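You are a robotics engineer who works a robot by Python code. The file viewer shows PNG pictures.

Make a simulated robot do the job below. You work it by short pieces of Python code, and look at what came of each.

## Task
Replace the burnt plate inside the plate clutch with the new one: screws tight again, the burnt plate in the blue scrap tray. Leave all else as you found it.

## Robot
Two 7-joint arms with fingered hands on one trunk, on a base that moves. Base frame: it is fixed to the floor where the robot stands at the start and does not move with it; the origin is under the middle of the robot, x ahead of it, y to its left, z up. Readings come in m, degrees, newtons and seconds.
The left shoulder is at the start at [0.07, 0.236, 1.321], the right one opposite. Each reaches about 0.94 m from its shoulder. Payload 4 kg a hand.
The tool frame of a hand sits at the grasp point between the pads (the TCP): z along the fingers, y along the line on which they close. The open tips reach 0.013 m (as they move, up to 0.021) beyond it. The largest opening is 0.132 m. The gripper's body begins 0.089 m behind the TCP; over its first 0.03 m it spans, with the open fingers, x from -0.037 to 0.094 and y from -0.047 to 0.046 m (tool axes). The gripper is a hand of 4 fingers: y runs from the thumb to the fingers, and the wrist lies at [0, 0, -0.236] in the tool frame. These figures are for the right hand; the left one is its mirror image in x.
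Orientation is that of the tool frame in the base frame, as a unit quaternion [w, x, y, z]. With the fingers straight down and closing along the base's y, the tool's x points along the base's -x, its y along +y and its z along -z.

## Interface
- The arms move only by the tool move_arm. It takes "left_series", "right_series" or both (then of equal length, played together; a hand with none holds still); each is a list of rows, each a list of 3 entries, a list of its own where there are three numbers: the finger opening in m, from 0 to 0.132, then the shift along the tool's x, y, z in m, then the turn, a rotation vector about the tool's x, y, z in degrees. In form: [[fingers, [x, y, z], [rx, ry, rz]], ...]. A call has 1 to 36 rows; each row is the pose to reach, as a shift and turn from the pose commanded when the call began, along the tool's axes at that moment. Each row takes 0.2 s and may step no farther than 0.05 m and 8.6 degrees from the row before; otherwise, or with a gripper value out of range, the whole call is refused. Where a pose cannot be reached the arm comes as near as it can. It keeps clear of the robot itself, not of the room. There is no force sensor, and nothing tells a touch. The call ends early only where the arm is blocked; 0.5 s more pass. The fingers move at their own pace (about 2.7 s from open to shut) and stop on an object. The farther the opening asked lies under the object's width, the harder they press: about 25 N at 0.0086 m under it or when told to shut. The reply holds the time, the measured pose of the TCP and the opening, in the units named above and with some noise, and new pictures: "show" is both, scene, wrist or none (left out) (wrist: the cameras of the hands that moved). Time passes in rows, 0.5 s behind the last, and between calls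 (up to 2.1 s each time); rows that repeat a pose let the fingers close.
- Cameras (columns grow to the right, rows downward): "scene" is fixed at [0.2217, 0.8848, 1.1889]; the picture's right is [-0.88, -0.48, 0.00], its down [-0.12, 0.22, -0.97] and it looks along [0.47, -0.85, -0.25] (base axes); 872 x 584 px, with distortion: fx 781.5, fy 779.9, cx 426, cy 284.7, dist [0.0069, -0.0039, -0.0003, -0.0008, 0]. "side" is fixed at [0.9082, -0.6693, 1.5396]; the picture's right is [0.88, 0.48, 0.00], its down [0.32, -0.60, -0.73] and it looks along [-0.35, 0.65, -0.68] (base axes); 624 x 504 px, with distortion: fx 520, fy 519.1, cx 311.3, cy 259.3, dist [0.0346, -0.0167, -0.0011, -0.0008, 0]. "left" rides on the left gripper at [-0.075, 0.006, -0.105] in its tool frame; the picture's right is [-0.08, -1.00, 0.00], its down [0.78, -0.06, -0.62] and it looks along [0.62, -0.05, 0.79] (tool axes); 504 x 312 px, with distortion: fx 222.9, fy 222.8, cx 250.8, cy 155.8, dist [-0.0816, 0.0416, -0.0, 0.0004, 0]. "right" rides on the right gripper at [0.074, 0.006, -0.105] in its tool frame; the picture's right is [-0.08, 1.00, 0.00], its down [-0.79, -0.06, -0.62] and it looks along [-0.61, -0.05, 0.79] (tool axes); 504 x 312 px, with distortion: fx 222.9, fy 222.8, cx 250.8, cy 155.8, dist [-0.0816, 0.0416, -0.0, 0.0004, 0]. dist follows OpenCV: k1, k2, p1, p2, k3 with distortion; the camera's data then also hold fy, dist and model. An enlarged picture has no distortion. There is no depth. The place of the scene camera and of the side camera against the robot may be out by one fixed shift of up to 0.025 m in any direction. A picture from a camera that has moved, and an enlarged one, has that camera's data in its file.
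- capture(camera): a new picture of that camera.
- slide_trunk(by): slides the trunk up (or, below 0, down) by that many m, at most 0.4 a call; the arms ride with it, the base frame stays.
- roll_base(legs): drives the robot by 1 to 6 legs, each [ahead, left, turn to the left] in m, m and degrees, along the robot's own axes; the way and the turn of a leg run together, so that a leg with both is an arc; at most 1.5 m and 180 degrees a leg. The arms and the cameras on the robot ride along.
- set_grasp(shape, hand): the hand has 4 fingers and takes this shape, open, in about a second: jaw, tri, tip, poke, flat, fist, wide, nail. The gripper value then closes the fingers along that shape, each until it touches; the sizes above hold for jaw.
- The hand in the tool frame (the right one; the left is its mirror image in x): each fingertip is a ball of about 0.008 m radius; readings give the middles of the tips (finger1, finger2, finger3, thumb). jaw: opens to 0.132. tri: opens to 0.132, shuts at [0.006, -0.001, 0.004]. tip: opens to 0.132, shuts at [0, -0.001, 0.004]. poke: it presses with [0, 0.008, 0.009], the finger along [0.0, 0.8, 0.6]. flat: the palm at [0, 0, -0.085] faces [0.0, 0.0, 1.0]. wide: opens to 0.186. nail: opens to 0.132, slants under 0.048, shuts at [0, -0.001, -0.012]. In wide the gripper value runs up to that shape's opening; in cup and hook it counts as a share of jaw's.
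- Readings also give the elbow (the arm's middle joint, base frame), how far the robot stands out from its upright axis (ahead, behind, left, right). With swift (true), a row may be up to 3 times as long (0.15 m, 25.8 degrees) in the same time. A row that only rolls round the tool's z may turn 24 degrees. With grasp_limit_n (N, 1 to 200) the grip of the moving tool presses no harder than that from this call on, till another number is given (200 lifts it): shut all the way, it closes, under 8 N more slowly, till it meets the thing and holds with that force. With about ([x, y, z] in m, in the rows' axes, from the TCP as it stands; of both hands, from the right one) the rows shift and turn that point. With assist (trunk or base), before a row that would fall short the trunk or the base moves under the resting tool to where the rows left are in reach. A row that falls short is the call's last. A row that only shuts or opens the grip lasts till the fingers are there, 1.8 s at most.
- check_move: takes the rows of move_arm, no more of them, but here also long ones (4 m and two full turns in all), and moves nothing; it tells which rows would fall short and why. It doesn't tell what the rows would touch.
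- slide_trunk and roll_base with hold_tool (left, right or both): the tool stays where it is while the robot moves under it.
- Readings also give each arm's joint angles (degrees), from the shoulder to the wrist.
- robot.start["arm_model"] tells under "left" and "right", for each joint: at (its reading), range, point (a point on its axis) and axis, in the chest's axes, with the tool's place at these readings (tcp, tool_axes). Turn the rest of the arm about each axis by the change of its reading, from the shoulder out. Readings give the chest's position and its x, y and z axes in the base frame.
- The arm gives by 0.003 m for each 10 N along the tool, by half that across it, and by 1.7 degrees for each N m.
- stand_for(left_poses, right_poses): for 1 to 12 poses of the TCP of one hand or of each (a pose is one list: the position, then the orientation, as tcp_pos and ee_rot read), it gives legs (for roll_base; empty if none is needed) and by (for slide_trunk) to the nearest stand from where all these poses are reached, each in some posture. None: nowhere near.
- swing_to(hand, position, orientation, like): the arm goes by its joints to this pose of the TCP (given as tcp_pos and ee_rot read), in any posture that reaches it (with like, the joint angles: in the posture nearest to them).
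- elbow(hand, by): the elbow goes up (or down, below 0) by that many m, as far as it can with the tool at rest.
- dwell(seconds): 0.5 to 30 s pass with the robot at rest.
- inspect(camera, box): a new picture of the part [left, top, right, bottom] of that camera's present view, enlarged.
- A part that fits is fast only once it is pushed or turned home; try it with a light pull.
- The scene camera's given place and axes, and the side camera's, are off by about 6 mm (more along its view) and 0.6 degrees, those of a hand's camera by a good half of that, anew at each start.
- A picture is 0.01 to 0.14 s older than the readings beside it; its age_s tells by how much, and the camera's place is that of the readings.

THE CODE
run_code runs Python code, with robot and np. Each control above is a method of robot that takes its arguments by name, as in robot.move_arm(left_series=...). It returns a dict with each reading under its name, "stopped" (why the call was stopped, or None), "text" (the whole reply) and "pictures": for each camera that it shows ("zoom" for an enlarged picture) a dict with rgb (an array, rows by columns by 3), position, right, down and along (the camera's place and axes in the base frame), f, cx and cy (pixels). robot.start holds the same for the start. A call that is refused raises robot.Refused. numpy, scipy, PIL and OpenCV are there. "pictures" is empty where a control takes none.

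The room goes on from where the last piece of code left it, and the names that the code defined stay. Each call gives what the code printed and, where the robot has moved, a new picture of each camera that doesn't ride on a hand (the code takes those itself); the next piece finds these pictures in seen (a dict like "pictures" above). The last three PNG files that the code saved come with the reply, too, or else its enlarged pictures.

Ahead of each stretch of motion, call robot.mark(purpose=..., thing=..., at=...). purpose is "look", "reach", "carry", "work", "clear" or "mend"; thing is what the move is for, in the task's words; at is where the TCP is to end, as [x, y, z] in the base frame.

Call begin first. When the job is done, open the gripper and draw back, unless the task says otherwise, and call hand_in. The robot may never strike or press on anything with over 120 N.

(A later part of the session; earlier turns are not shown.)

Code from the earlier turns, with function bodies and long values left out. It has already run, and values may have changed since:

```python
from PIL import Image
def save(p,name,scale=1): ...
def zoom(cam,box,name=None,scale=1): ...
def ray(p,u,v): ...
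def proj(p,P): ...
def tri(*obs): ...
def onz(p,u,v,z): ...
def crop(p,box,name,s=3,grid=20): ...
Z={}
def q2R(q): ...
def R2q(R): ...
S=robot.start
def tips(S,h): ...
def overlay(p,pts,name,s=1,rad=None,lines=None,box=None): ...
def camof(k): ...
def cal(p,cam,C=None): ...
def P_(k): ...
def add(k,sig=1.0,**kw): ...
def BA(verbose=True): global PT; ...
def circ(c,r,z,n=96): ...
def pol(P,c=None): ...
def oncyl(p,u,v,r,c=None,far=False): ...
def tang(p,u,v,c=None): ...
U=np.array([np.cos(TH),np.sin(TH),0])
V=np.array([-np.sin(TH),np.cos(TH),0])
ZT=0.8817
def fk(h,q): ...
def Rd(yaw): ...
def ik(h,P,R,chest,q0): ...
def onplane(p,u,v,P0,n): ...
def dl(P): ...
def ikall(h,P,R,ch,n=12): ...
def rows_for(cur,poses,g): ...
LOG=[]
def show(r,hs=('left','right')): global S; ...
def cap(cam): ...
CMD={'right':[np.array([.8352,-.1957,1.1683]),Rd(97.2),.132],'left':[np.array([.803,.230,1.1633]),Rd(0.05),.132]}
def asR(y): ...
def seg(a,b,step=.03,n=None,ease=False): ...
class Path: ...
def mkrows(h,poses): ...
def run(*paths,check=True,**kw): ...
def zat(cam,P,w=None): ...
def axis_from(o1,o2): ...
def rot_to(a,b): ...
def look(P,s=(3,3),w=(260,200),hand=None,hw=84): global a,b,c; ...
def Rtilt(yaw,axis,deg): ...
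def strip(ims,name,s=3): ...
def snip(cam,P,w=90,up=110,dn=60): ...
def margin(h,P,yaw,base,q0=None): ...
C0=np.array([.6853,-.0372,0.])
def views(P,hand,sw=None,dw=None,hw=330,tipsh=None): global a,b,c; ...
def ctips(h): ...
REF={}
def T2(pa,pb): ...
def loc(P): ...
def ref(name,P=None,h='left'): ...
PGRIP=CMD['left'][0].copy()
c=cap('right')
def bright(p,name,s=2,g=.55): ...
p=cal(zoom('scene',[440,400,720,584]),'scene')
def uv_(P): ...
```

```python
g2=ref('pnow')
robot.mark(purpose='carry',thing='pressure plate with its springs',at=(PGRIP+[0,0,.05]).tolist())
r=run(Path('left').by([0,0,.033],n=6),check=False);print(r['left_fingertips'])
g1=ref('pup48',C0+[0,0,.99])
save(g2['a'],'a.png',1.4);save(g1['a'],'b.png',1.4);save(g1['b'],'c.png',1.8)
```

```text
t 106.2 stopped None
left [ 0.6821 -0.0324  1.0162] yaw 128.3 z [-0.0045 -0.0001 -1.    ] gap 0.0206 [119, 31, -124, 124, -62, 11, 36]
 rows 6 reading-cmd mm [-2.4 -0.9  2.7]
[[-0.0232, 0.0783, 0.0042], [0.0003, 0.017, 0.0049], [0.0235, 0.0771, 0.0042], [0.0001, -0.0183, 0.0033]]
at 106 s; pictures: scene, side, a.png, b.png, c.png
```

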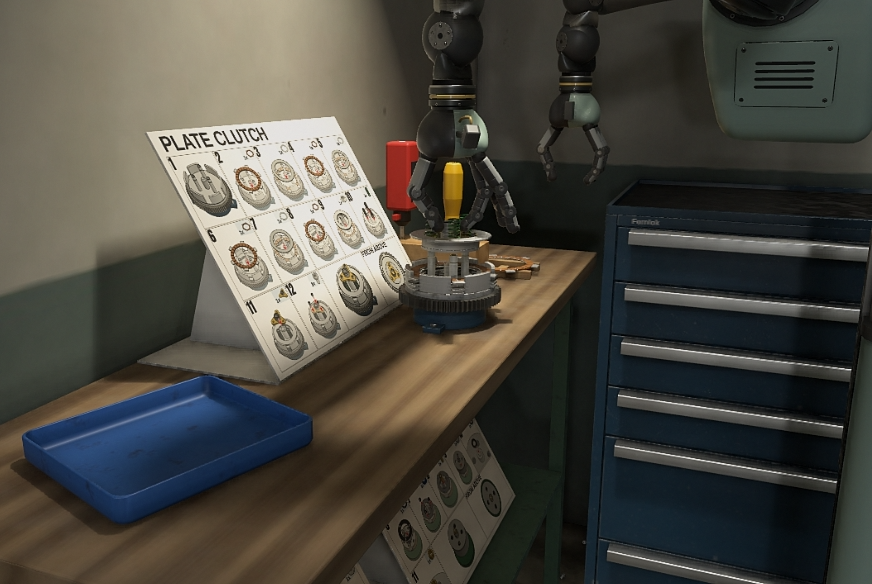

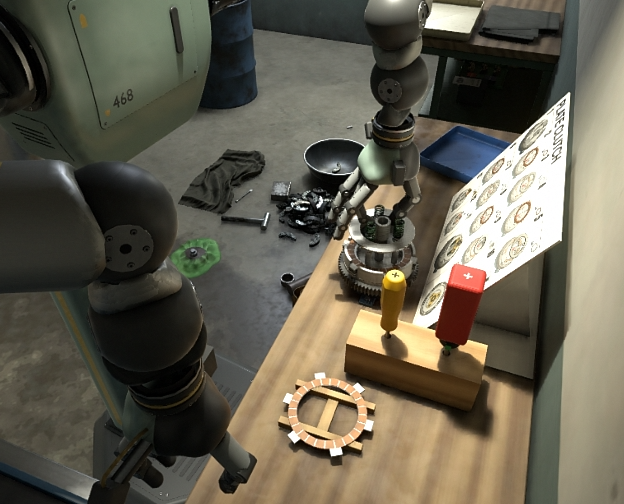

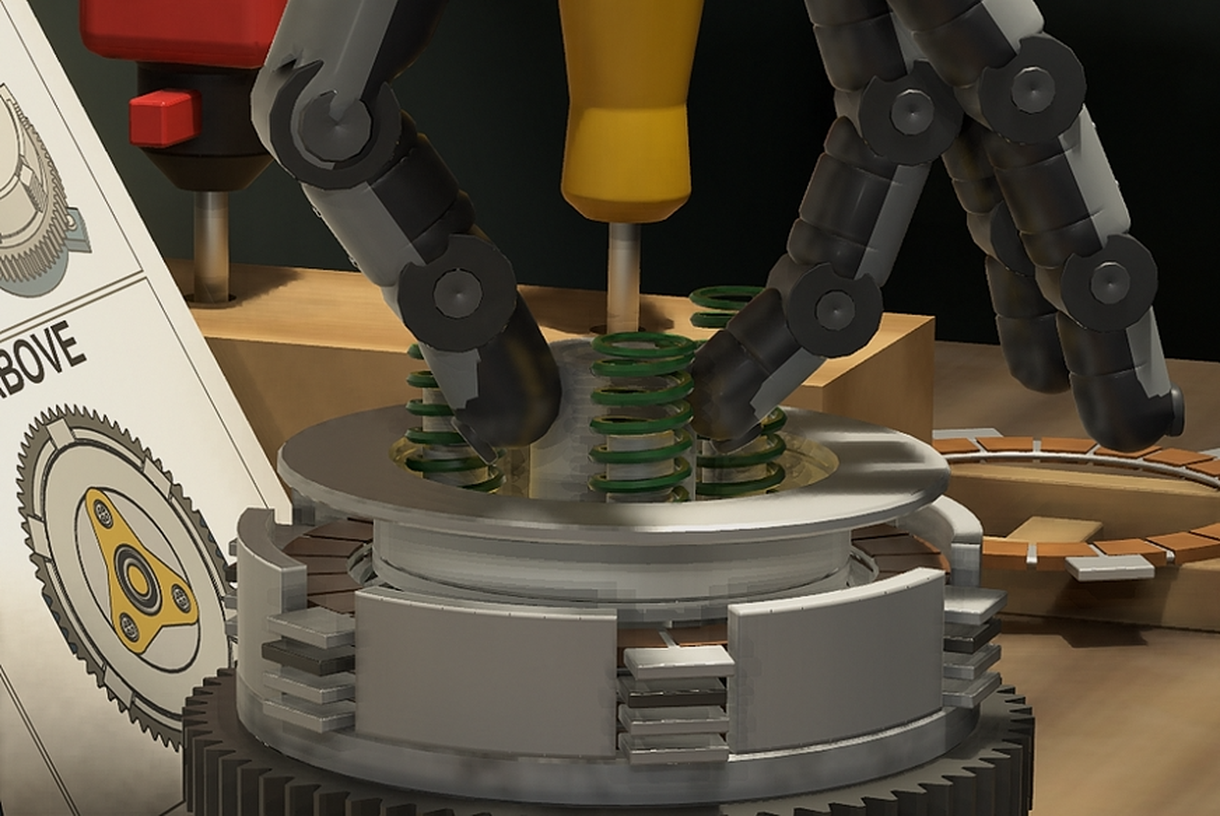

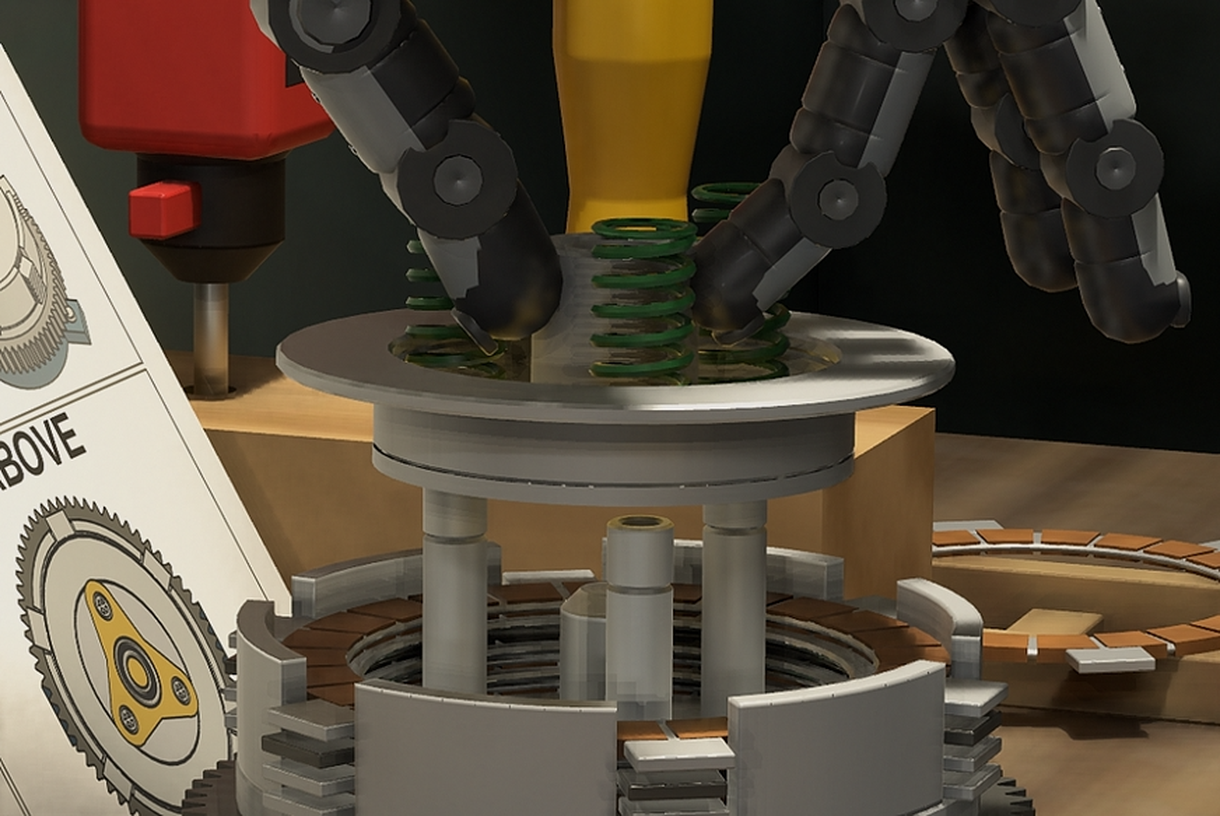

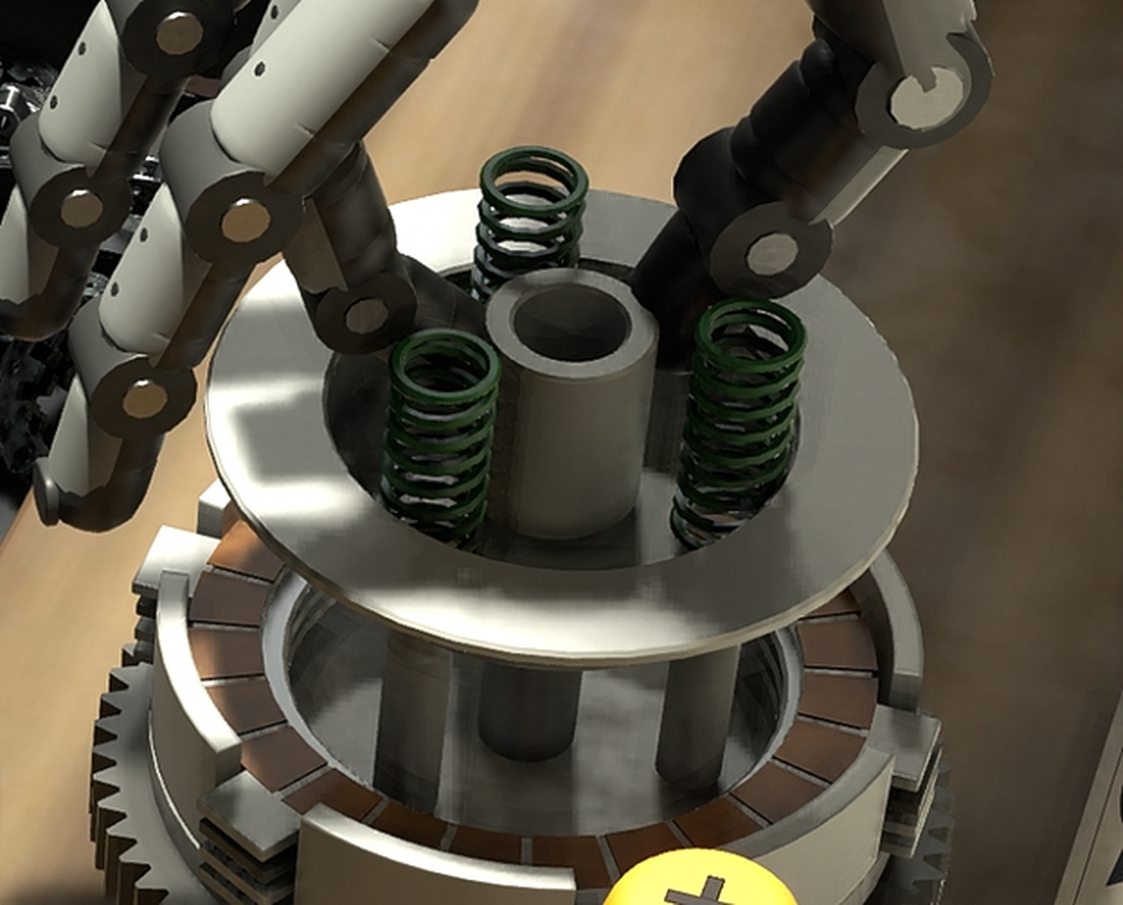

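```python
a=g1['a'];b=g1['b']
cb=oncyl(a,612/1.4,502/1.4,.0388);print('cup bottom',pol(cb),'cupR',pol(tang(a,373/1.4,450/1.4)),pol(tang(a,855/1.4,450/1.4)))
hubtop,_=tri((a,612/1.4,247/1.4),(b,571/1.8,322/1.8));print('hub',loc(hubtop))
for n,pa,pb in [('spB',(645,229),(534,177)),('spC',(740,191),(446,363))]: print(n,loc(tri((a,pa[0]/1.4,pa[1]/1.4),(b,pb[0]/1.8,pb[1]/1.8))[0]))
print('spA',loc(onz(b,751/1.8,328/1.8,1.0235)))
PUP=CMD['left'][0].copy()
PPB=.655*U+.04*V
dz=ZT-cb[2]
dst=PUP+(PPB-C0)+[0,0,dz];print(dst,dz)
robot.mark(purpose='carry',thing='pressure plate with its springs',at=dst.tolist())
p=Path('left').curve([PUP+[0,0,.03],[dst[0],dst[1]-.03,PUP[2]+.03],[dst[0],dst[1],PUP[2]+.0]],dst+[0,0,.006],step=.02,v0=.3,v1=.3).to(dst+[0,0,.0003],n=3)
for e in p.p[:10]: print(e[0]-PUP)
```

```text
cup bottom [ 38.8 117.6 982.9] cupR [ 38.4  29.2 983.1] [ 39.5 204.9 983.8]
hub [  -0.3   -0.2 1016.3]
spB [  26.4   -0.3 1023.8]
spC [ -14.5  -23.7 1022.6]
spA [ -14.5   22.9 1023.5]
[0.6442 0.1269 0.9123] -0.10121565459037407
[-0.0006  0.0019  0.0056]
[-0.0027  0.0087  0.0113]
[-0.0059  0.0193  0.0155]
[-0.0098  0.0326  0.0183]
[-0.0143  0.0481  0.0195]
[-0.019   0.065   0.0191]
[-0.0239  0.0828  0.0167]
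[-0.0285  0.1008  0.0117]
[-0.0327  0.1179  0.0037]
[-0.0361  0.1329 -0.0079]
at 106 s; pictures: none, as the robot has not moved
```

```python
r=run(p)
PDOWN=CMD['left'][0].copy()
g0=ref('pdown',PPB+[0,0,.915])
robot.mark(purpose='clear',thing='pressure plate',at=(PDOWN+[0,0,.07]).tolist())
r=run(Path('left').grip(.036,2),check=False,grasp_limit_n=10)
g1=ref('prel',PPB+[0,0,.915])
def two(g,name,box_a=(130,100,740,520),box_b=(60,60,560,440)):
    A=Image.fromarray(g['a']['rgb']).crop(box_a);B=Image.fromarray(g['b']['rgb']).crop(box_b);B=B.resize((int(B.width*A.height/B.height),A.height),Image.BICUBIC);strip([A,B],name,1.15)
two(g0,'a.png');two(g1,'b.png')
```

```text
t 110.7 stopped None
left [0.6441 0.1265 0.92  ] yaw 128.3 z [ 0.0089  0.0046 -1.    ] gap 0.0127 [103, 61, -125, 125, -67, -8, 9]
 rows 20 reading-cmd mm [-0.1 -0.4  7.4]
t 113.2 stopped None
left [0.6447 0.1281 0.9226] yaw 128.4 z [ 0.0213  0.0119 -0.9997] gap 0.0362 [104, 61, -125, 126, -67, -9, 9]
 rows 2 reading-cmd mm [ 0.5  1.2 10. ]
at 113 s; pictures: scene, side, a.png, b.png
```

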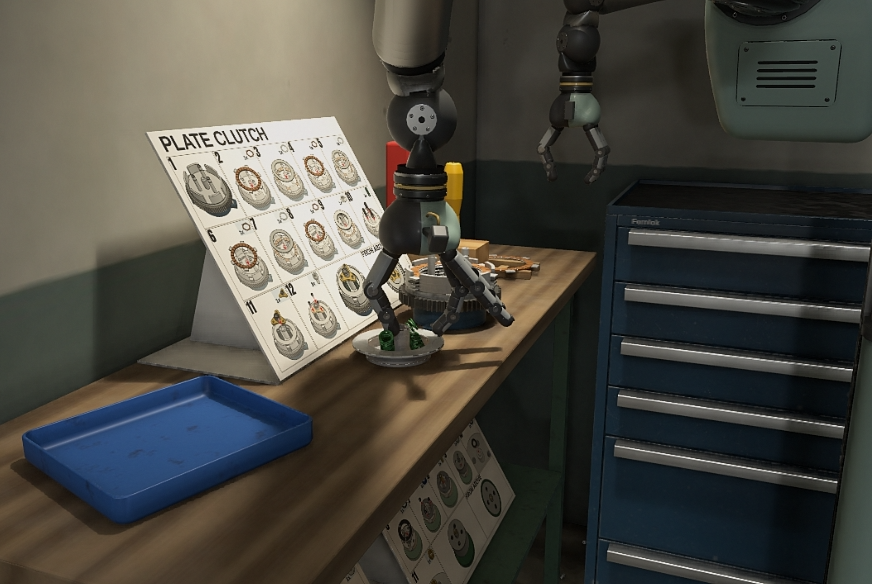

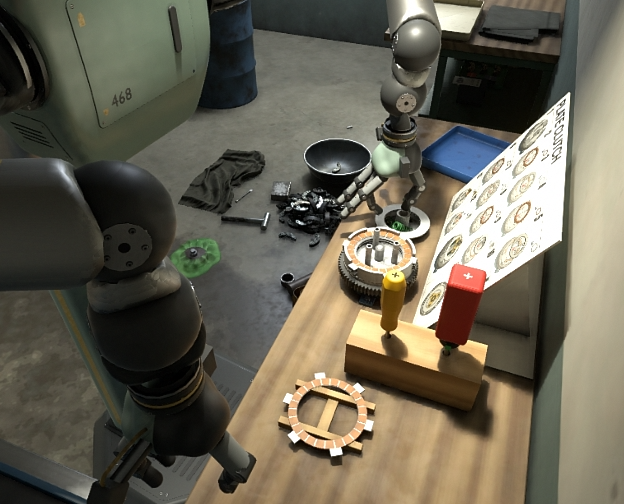

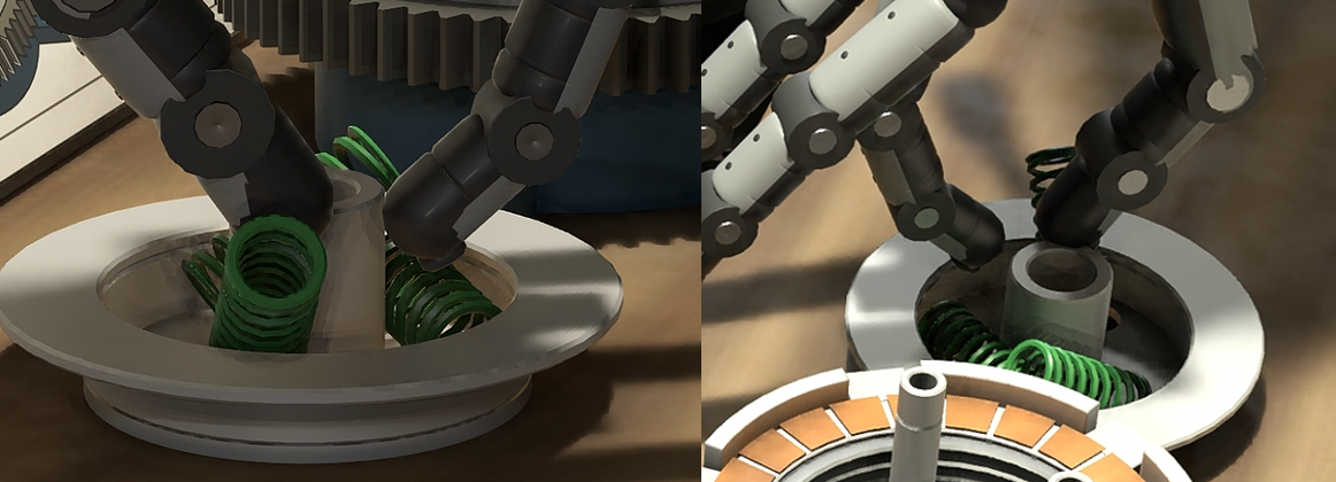

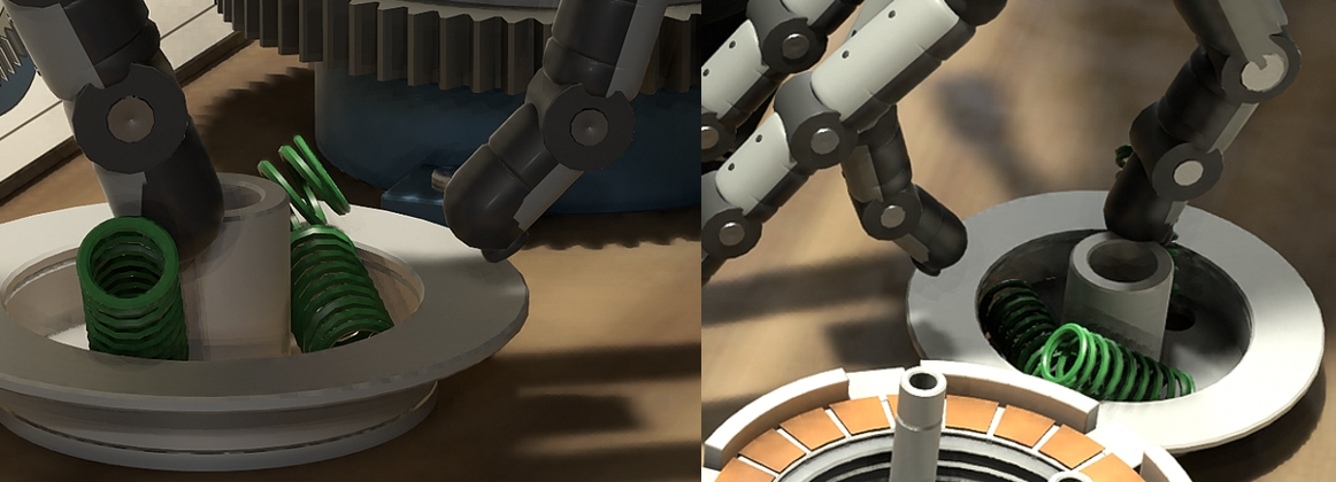

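```python
robot.mark(purpose='mend',thing='pressure plate and toppled springs',at=(CMD['left'][0]+[0,0,.075]).tolist())
r=run(Path('left').by([0,0,.012],n=2).by([0,0,.063],n=3),check=False)
PPc=PPB+[.015,.01,.90]
c=zat('left',PPc,200);save(c,'c.png',2)
g1=ref('pfree',PPc+[0,0,.005]);two(g1,'a.png',(60,100,800,520),(60,60,560,440))
```

```text
t 114.7 stopped None
left [0.6437 0.1271 0.9904] yaw 128.3 z [-0.0045 -0.0001 -1.    ] gap 0.035 [114, 63, -122, 130, -76, 2, 12]
 rows 5 reading-cmd mm [-0.5  0.2  2.8]
at 115 s; pictures: scene, side, c.png, a.png
```

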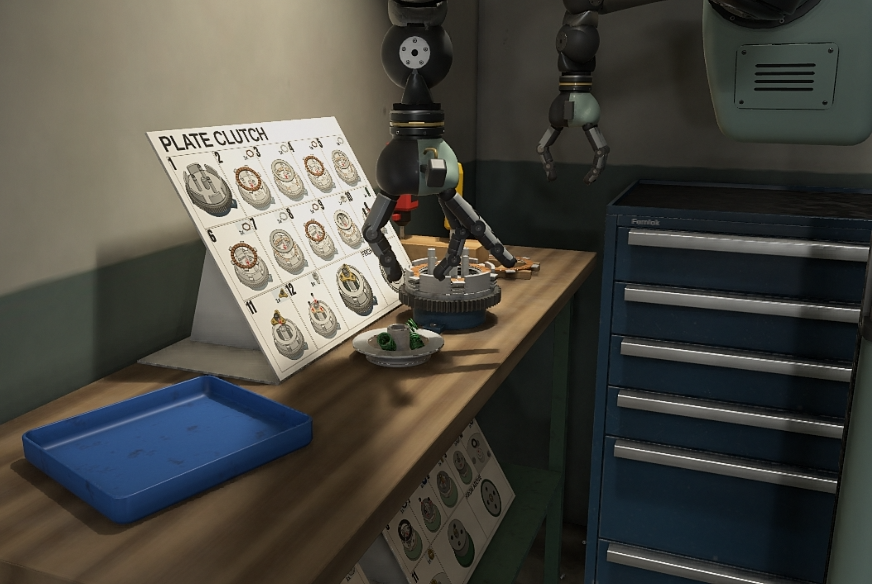

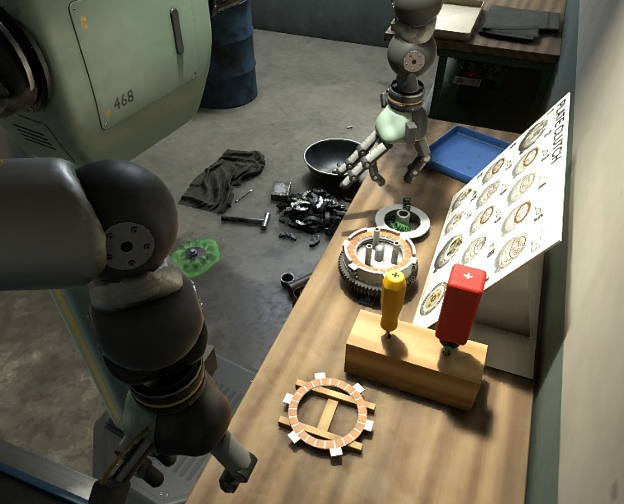

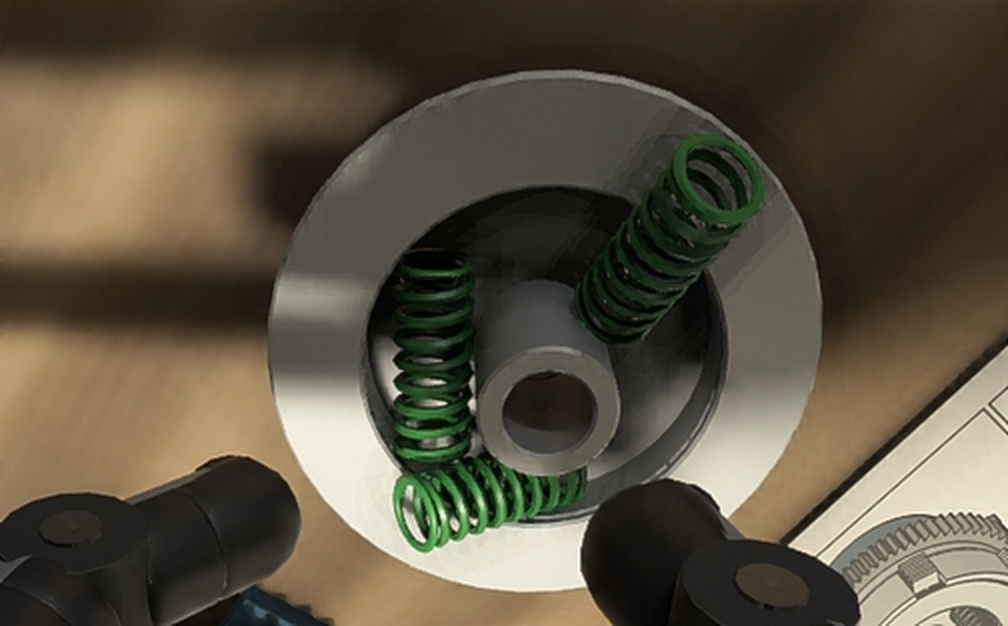

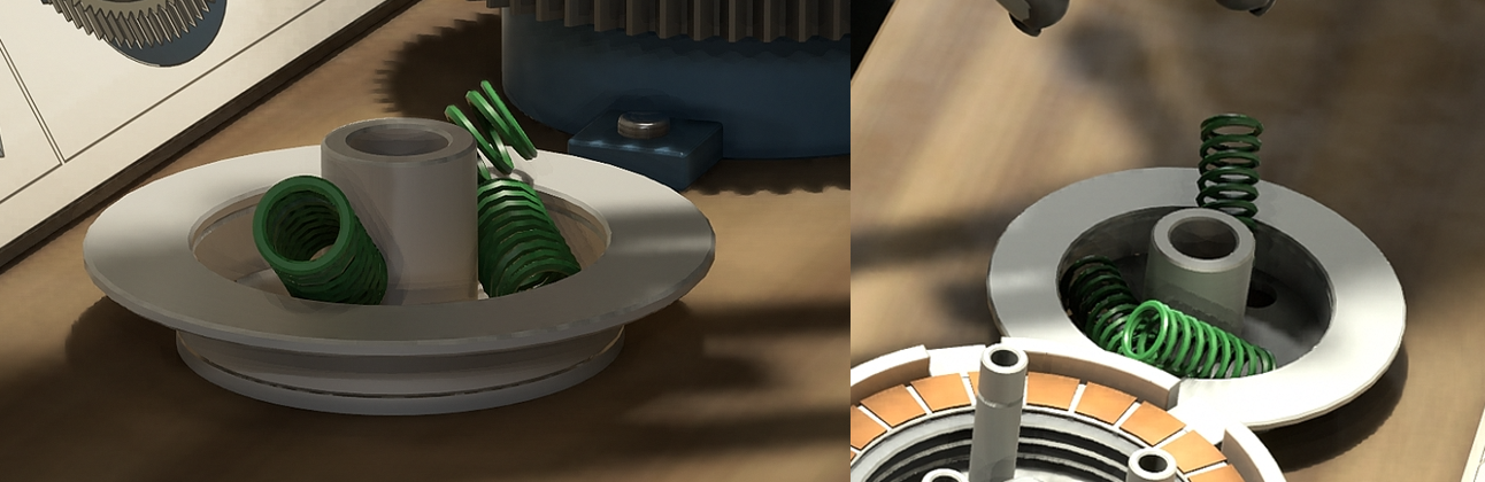

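```python
sc=cal(cap('scene'),'scene');sd=cal(cap('side'),'side');rh=cal(cap('right'),'right');lh=cal(cap('left'),'left')
save(sc,'a.png',1.5);save(sd,'b.png',2);strip([Image.fromarray(rh['rgb']),Image.fromarray(lh['rgb'])],'c.png',1.6)
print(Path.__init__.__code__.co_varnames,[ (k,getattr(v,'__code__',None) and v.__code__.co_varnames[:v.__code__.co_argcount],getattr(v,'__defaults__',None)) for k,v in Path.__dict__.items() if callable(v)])
print({k:v for k,v in S.items() if k not in('pictures','text')})
print(robot.start['text'][:6000])
```

```text
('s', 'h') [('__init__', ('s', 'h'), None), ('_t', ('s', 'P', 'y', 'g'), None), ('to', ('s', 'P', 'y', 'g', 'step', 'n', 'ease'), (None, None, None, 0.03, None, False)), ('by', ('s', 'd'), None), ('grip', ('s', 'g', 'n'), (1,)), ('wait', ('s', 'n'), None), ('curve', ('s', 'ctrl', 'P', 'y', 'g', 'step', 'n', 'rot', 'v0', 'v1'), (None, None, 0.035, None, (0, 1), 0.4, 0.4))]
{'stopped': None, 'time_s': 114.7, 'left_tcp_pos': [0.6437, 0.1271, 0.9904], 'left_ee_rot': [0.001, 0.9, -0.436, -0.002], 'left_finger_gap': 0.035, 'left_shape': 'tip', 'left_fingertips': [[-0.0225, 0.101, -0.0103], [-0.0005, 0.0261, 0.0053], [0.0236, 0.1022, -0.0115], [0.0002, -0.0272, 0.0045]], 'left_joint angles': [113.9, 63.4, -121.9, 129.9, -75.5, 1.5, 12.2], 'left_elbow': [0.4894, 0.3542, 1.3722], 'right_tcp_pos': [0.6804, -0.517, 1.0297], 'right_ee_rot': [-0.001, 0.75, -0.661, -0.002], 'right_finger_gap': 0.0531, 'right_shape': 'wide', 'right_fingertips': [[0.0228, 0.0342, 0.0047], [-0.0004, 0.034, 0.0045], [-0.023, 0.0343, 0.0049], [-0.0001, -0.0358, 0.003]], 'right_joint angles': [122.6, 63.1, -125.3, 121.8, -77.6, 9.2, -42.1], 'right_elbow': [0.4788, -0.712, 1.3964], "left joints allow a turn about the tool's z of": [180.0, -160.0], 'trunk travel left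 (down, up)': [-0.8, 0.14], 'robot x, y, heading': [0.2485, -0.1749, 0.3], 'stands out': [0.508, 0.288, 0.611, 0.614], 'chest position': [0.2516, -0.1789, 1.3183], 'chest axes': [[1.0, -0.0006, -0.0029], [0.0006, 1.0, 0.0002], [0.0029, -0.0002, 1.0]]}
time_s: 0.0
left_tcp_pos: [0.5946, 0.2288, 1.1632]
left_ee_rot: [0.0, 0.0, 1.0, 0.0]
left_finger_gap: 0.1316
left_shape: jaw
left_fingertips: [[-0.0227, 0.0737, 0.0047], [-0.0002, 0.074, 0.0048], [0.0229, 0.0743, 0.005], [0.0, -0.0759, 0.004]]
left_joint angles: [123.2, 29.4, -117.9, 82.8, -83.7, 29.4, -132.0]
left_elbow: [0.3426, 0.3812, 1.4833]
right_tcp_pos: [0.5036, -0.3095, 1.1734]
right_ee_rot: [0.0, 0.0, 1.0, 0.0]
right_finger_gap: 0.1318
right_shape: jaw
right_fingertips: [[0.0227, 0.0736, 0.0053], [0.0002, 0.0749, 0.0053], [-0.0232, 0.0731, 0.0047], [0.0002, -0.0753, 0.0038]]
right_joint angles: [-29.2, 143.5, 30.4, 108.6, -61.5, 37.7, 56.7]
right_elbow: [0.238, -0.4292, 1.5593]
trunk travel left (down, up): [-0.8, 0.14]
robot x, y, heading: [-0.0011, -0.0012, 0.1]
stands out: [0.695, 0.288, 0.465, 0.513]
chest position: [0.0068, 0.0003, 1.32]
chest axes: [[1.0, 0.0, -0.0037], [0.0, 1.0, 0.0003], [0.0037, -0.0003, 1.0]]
at 115 s; pictures: a.png, b.png, c.png
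```

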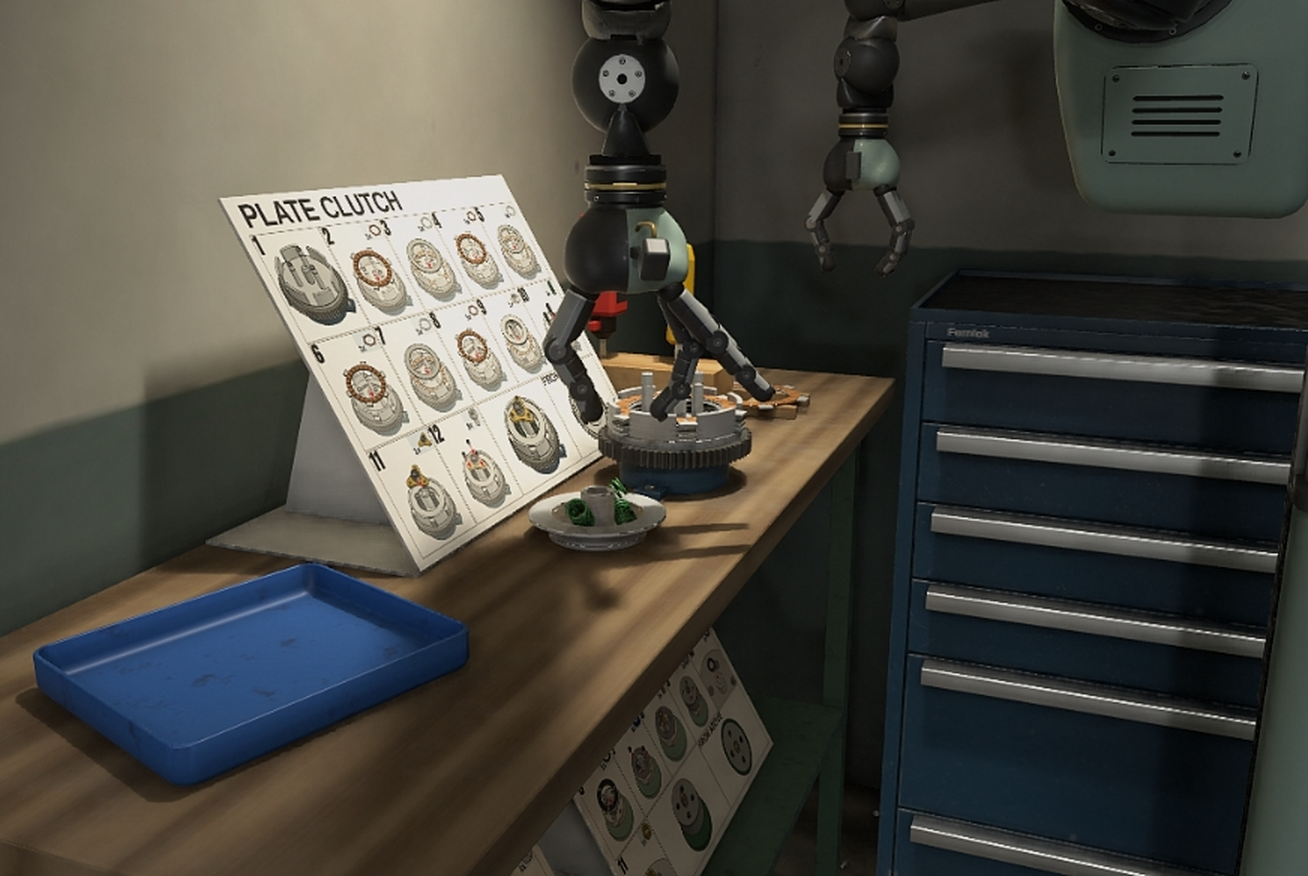

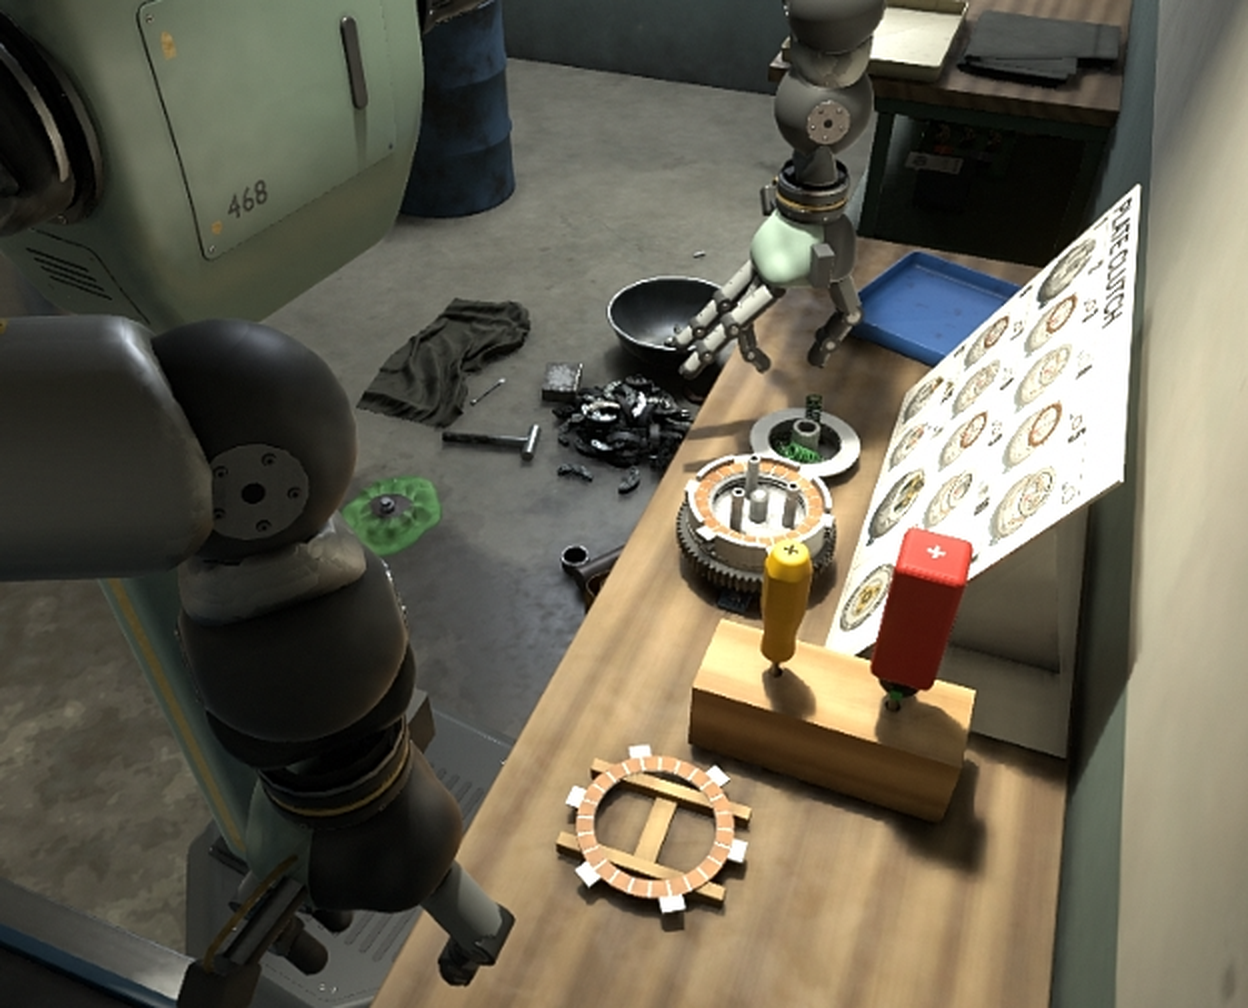

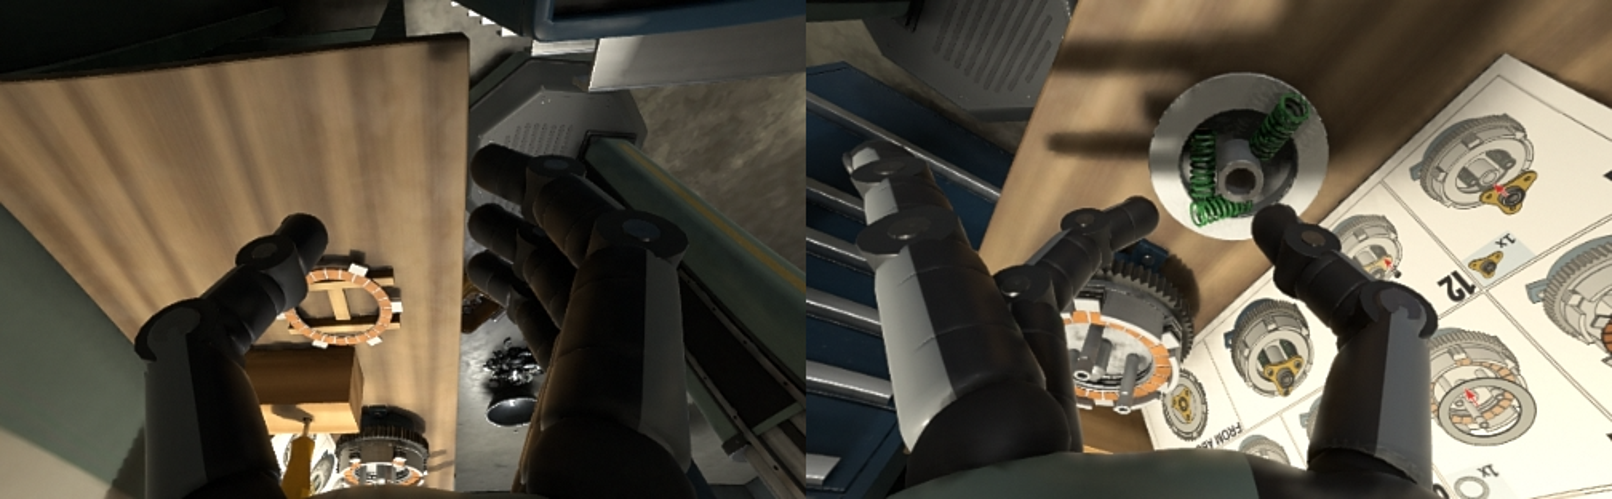

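```python
tr=ctips('right');tl=ctips('left')
p1=zat('side',tr[3]+[0,0,.012]);p2=zat('scene',(tl[1]+tl[3])/2+[0,0,.015]);p3=zat('scene',C0+[0,0,.945] if len(C0)==3 else np.r_[C0,.945])
bright(p1,'a.png',1.6,.5);bright(p2,'b.png',1.4,.55);save(zat('side',C0+[0,0,.945]),'c.png',2)
print(C0,list(REF),list(Z))
```

```text
[ 0.6853 -0.0372  0.    ] ['before', 'grip', 'up4', 'open2', 'touch', 'lgrip', 'lup8', 'lup16', 'pgrip', 'pup15', 'pnow', 'pup48', 'pdown', 'prel', 'pfree'] ['sc_cl', 'sd_cl', 'r_0', 'sc_dr', 'sd_dr', 'sc_np', 'sd_np', 'sc_lh', 'sc_rh', 'sd_rh', 'sd_far', 'sc_tray', 'r_np', 'l_cl', 'sd_blk', 'sc0', 'sd0', 'l0', 'r0', 'sc_pin', 'sd_pin', 'sd_rtop', 'r1', 'l1', 'sc_rh1', 'sd_rh1', 'r_1a', 'r_1b', 'r2']
at 115 s; pictures: a.png, b.png, c.png
```

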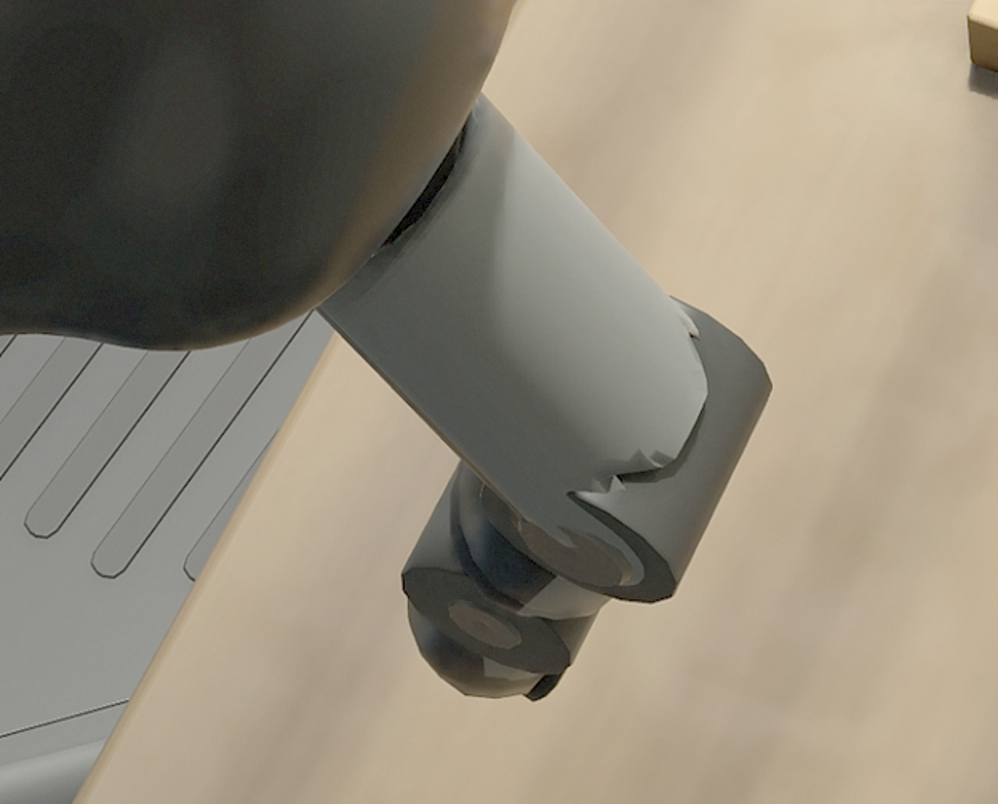

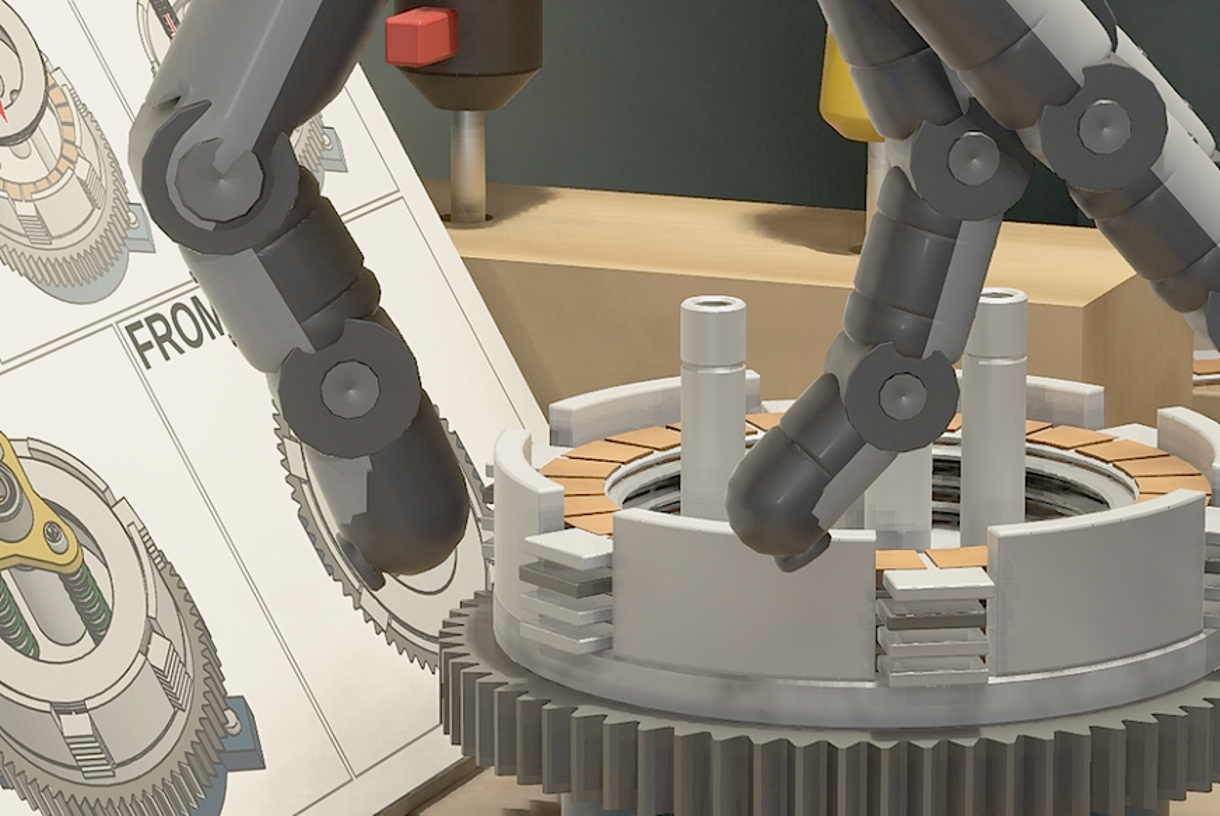

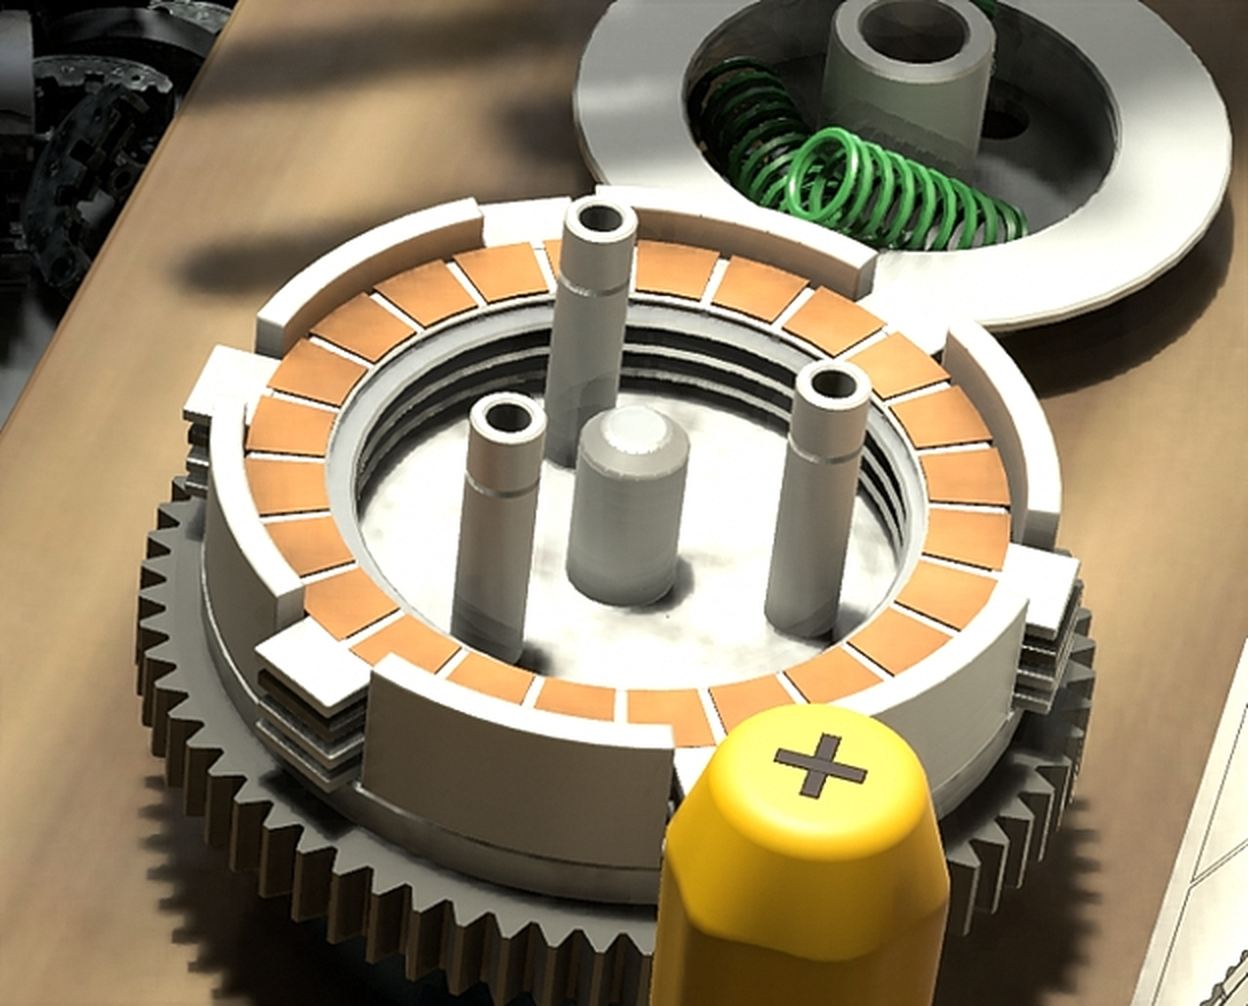

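```python
two(REF['touch'],'a.png');two(REF['up4'],'b.png');two(REF['grip'],'c.png')
for k in ['before','grip','up4','open2','touch']: print(k,REF[k]['cmd'])
for L in LOG:
    if L.get('left_shape')=='wide' or L.get('right_shape')=='wide':
        print(L['time_s'],L['left_shape'],L['left_finger_gap'],np.round(np.array(L['left_fingertips'])[[1,3],1:]*1000,1).tolist(),L['right_shape'],L['right_finger_gap'],np.round(np.array(L['right_fingertips'])[[1,3],1:]*1000,1).tolist())
```

```text
before [ 0.6898 -0.0437  0.9522]
grip [ 0.6898 -0.0437  0.9502]
up4 [ 0.6898 -0.0437  0.9542]
open2 [ 0.6898 -0.0437  0.9502]
touch [ 0.6898 -0.0437  0.9502]
77.7 poke 0.0 [[10.4, -33.2], [-0.1, 3.2]] wide 0.1854 [[102.0, -12.3], [-99.9, -15.3]]
79.4 poke 0.0 [[10.4, -33.2], [-0.1, 3.2]] wide 0.1424 [[79.2, 2.9], [-80.3, 1.3]]
80.3 poke 0.0 [[10.4, -33.2], [-0.1, 3.2]] wide 0.1316 [[72.8, 5.1], [-73.0, 5.3]]
81.8 poke 0.0 [[10.4, -33.2], [-0.1, 3.2]] wide 0.1172 [[66.8, 5.7], [-61.0, 6.0]]
82.8 poke 0.0 [[10.4, -33.2], [-0.1, 3.2]] wide 0.1166 [[67.3, 4.6], [-68.1, 3.9]]
84.4 poke 0.0 [[10.4, -33.2], [-0.1, 3.2]] wide 0.1339 [[76.3, 3.7], [-78.0, 2.6]]
85.5 poke 0.0 [[10.4, -33.2], [-0.1, 3.2]] wide 0.1297 [[71.6, 5.7], [-73.0, 4.7]]
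86.0 poke 0.0 [[10.4, -33.2], [-0.1, 3.2]] wide 0.1286 [[69.8, 6.4], [-69.8, 4.5]]
87.0 poke 0.0 [[10.4, -33.2], [-0.1, 3.2]] wide 0.1233 [[65.9, 5.9], [-68.4, 5.3]]
88.6 poke 0.0 [[10.4, -33.2], [-0.1, 3.2]] wide 0.1329 [[76.4, 4.5], [-78.2, 1.7]]
89.9 poke 0.0 [[10.4, -33.2], [-0.1, 3.2]] wide 0.0922 [[47.9, 5.2], [-56.4, 4.5]]
92.0 poke 0.0 [[10.4, -33.2], [-0.1, 3.2]] wide 0.0553 [[32.9, 5.3], [-37.9, 3.5]]
93.0 poke 0.0 [[10.4, -33.2], [-0.1, 3.2]] wide 0.0546 [[34.0, 4.5], [-37.9, 3.5]]
93.9 poke 0.0 [[10.4, -33.2], [-0.1, 3.2]] wide 0.0546 [[34.0, 4.5], [-37.9, 3.5]]
94.8 tip 0.131 [[72.4, 5.6], [-68.2, 7.1]] wide 0.0546 [[34.0, 4.5], [-37.9, 3.5]]
99.6 tip 0.0379 [[26.0, 5.2], [-28.2, 2.8]] wide 0.0548 [[34.0, 4.5], [-37.9, 3.5]]
100.8 tip 0.0379 [[26.0, 5.2], [-28.2, 2.8]] wide 0.0548 [[34.0, 4.5], [-37.9, 3.5]]
102.3 tip 0.0218 [[17.2, 4.2], [-20.1, 3.2]] wide 0.0531 [[34.0, 4.5], [-35.8, 3.0]]
103.7 tip 0.0206 [[17.0, 4.9], [-18.3, 3.3]] wide 0.0531 [[34.0, 4.5], [-35.8, 3.0]]
106.2 tip 0.0206 [[17.0, 4.9], [-18.3, 3.3]] wide 0.0531 [[34.0, 4.5], [-35.8, 3.0]]
110.7 tip 0.0127 [[14.4, 5.1], [-12.0, 2.0]] wide 0.0531 [[34.0, 4.5], [-35.8, 3.0]]
113.2 tip 0.0362 [[26.1, 5.3], [-29.3, 4.3]] wide 0.0531 [[34.0, 4.5], [-35.8, 3.0]]
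114.7 tip 0.035 [[26.1, 5.3], [-27.2, 4.5]] wide 0.0531 [[34.0, 4.5], [-35.8, 3.0]]
at 115 s; pictures: a.png, b.png, c.png
```

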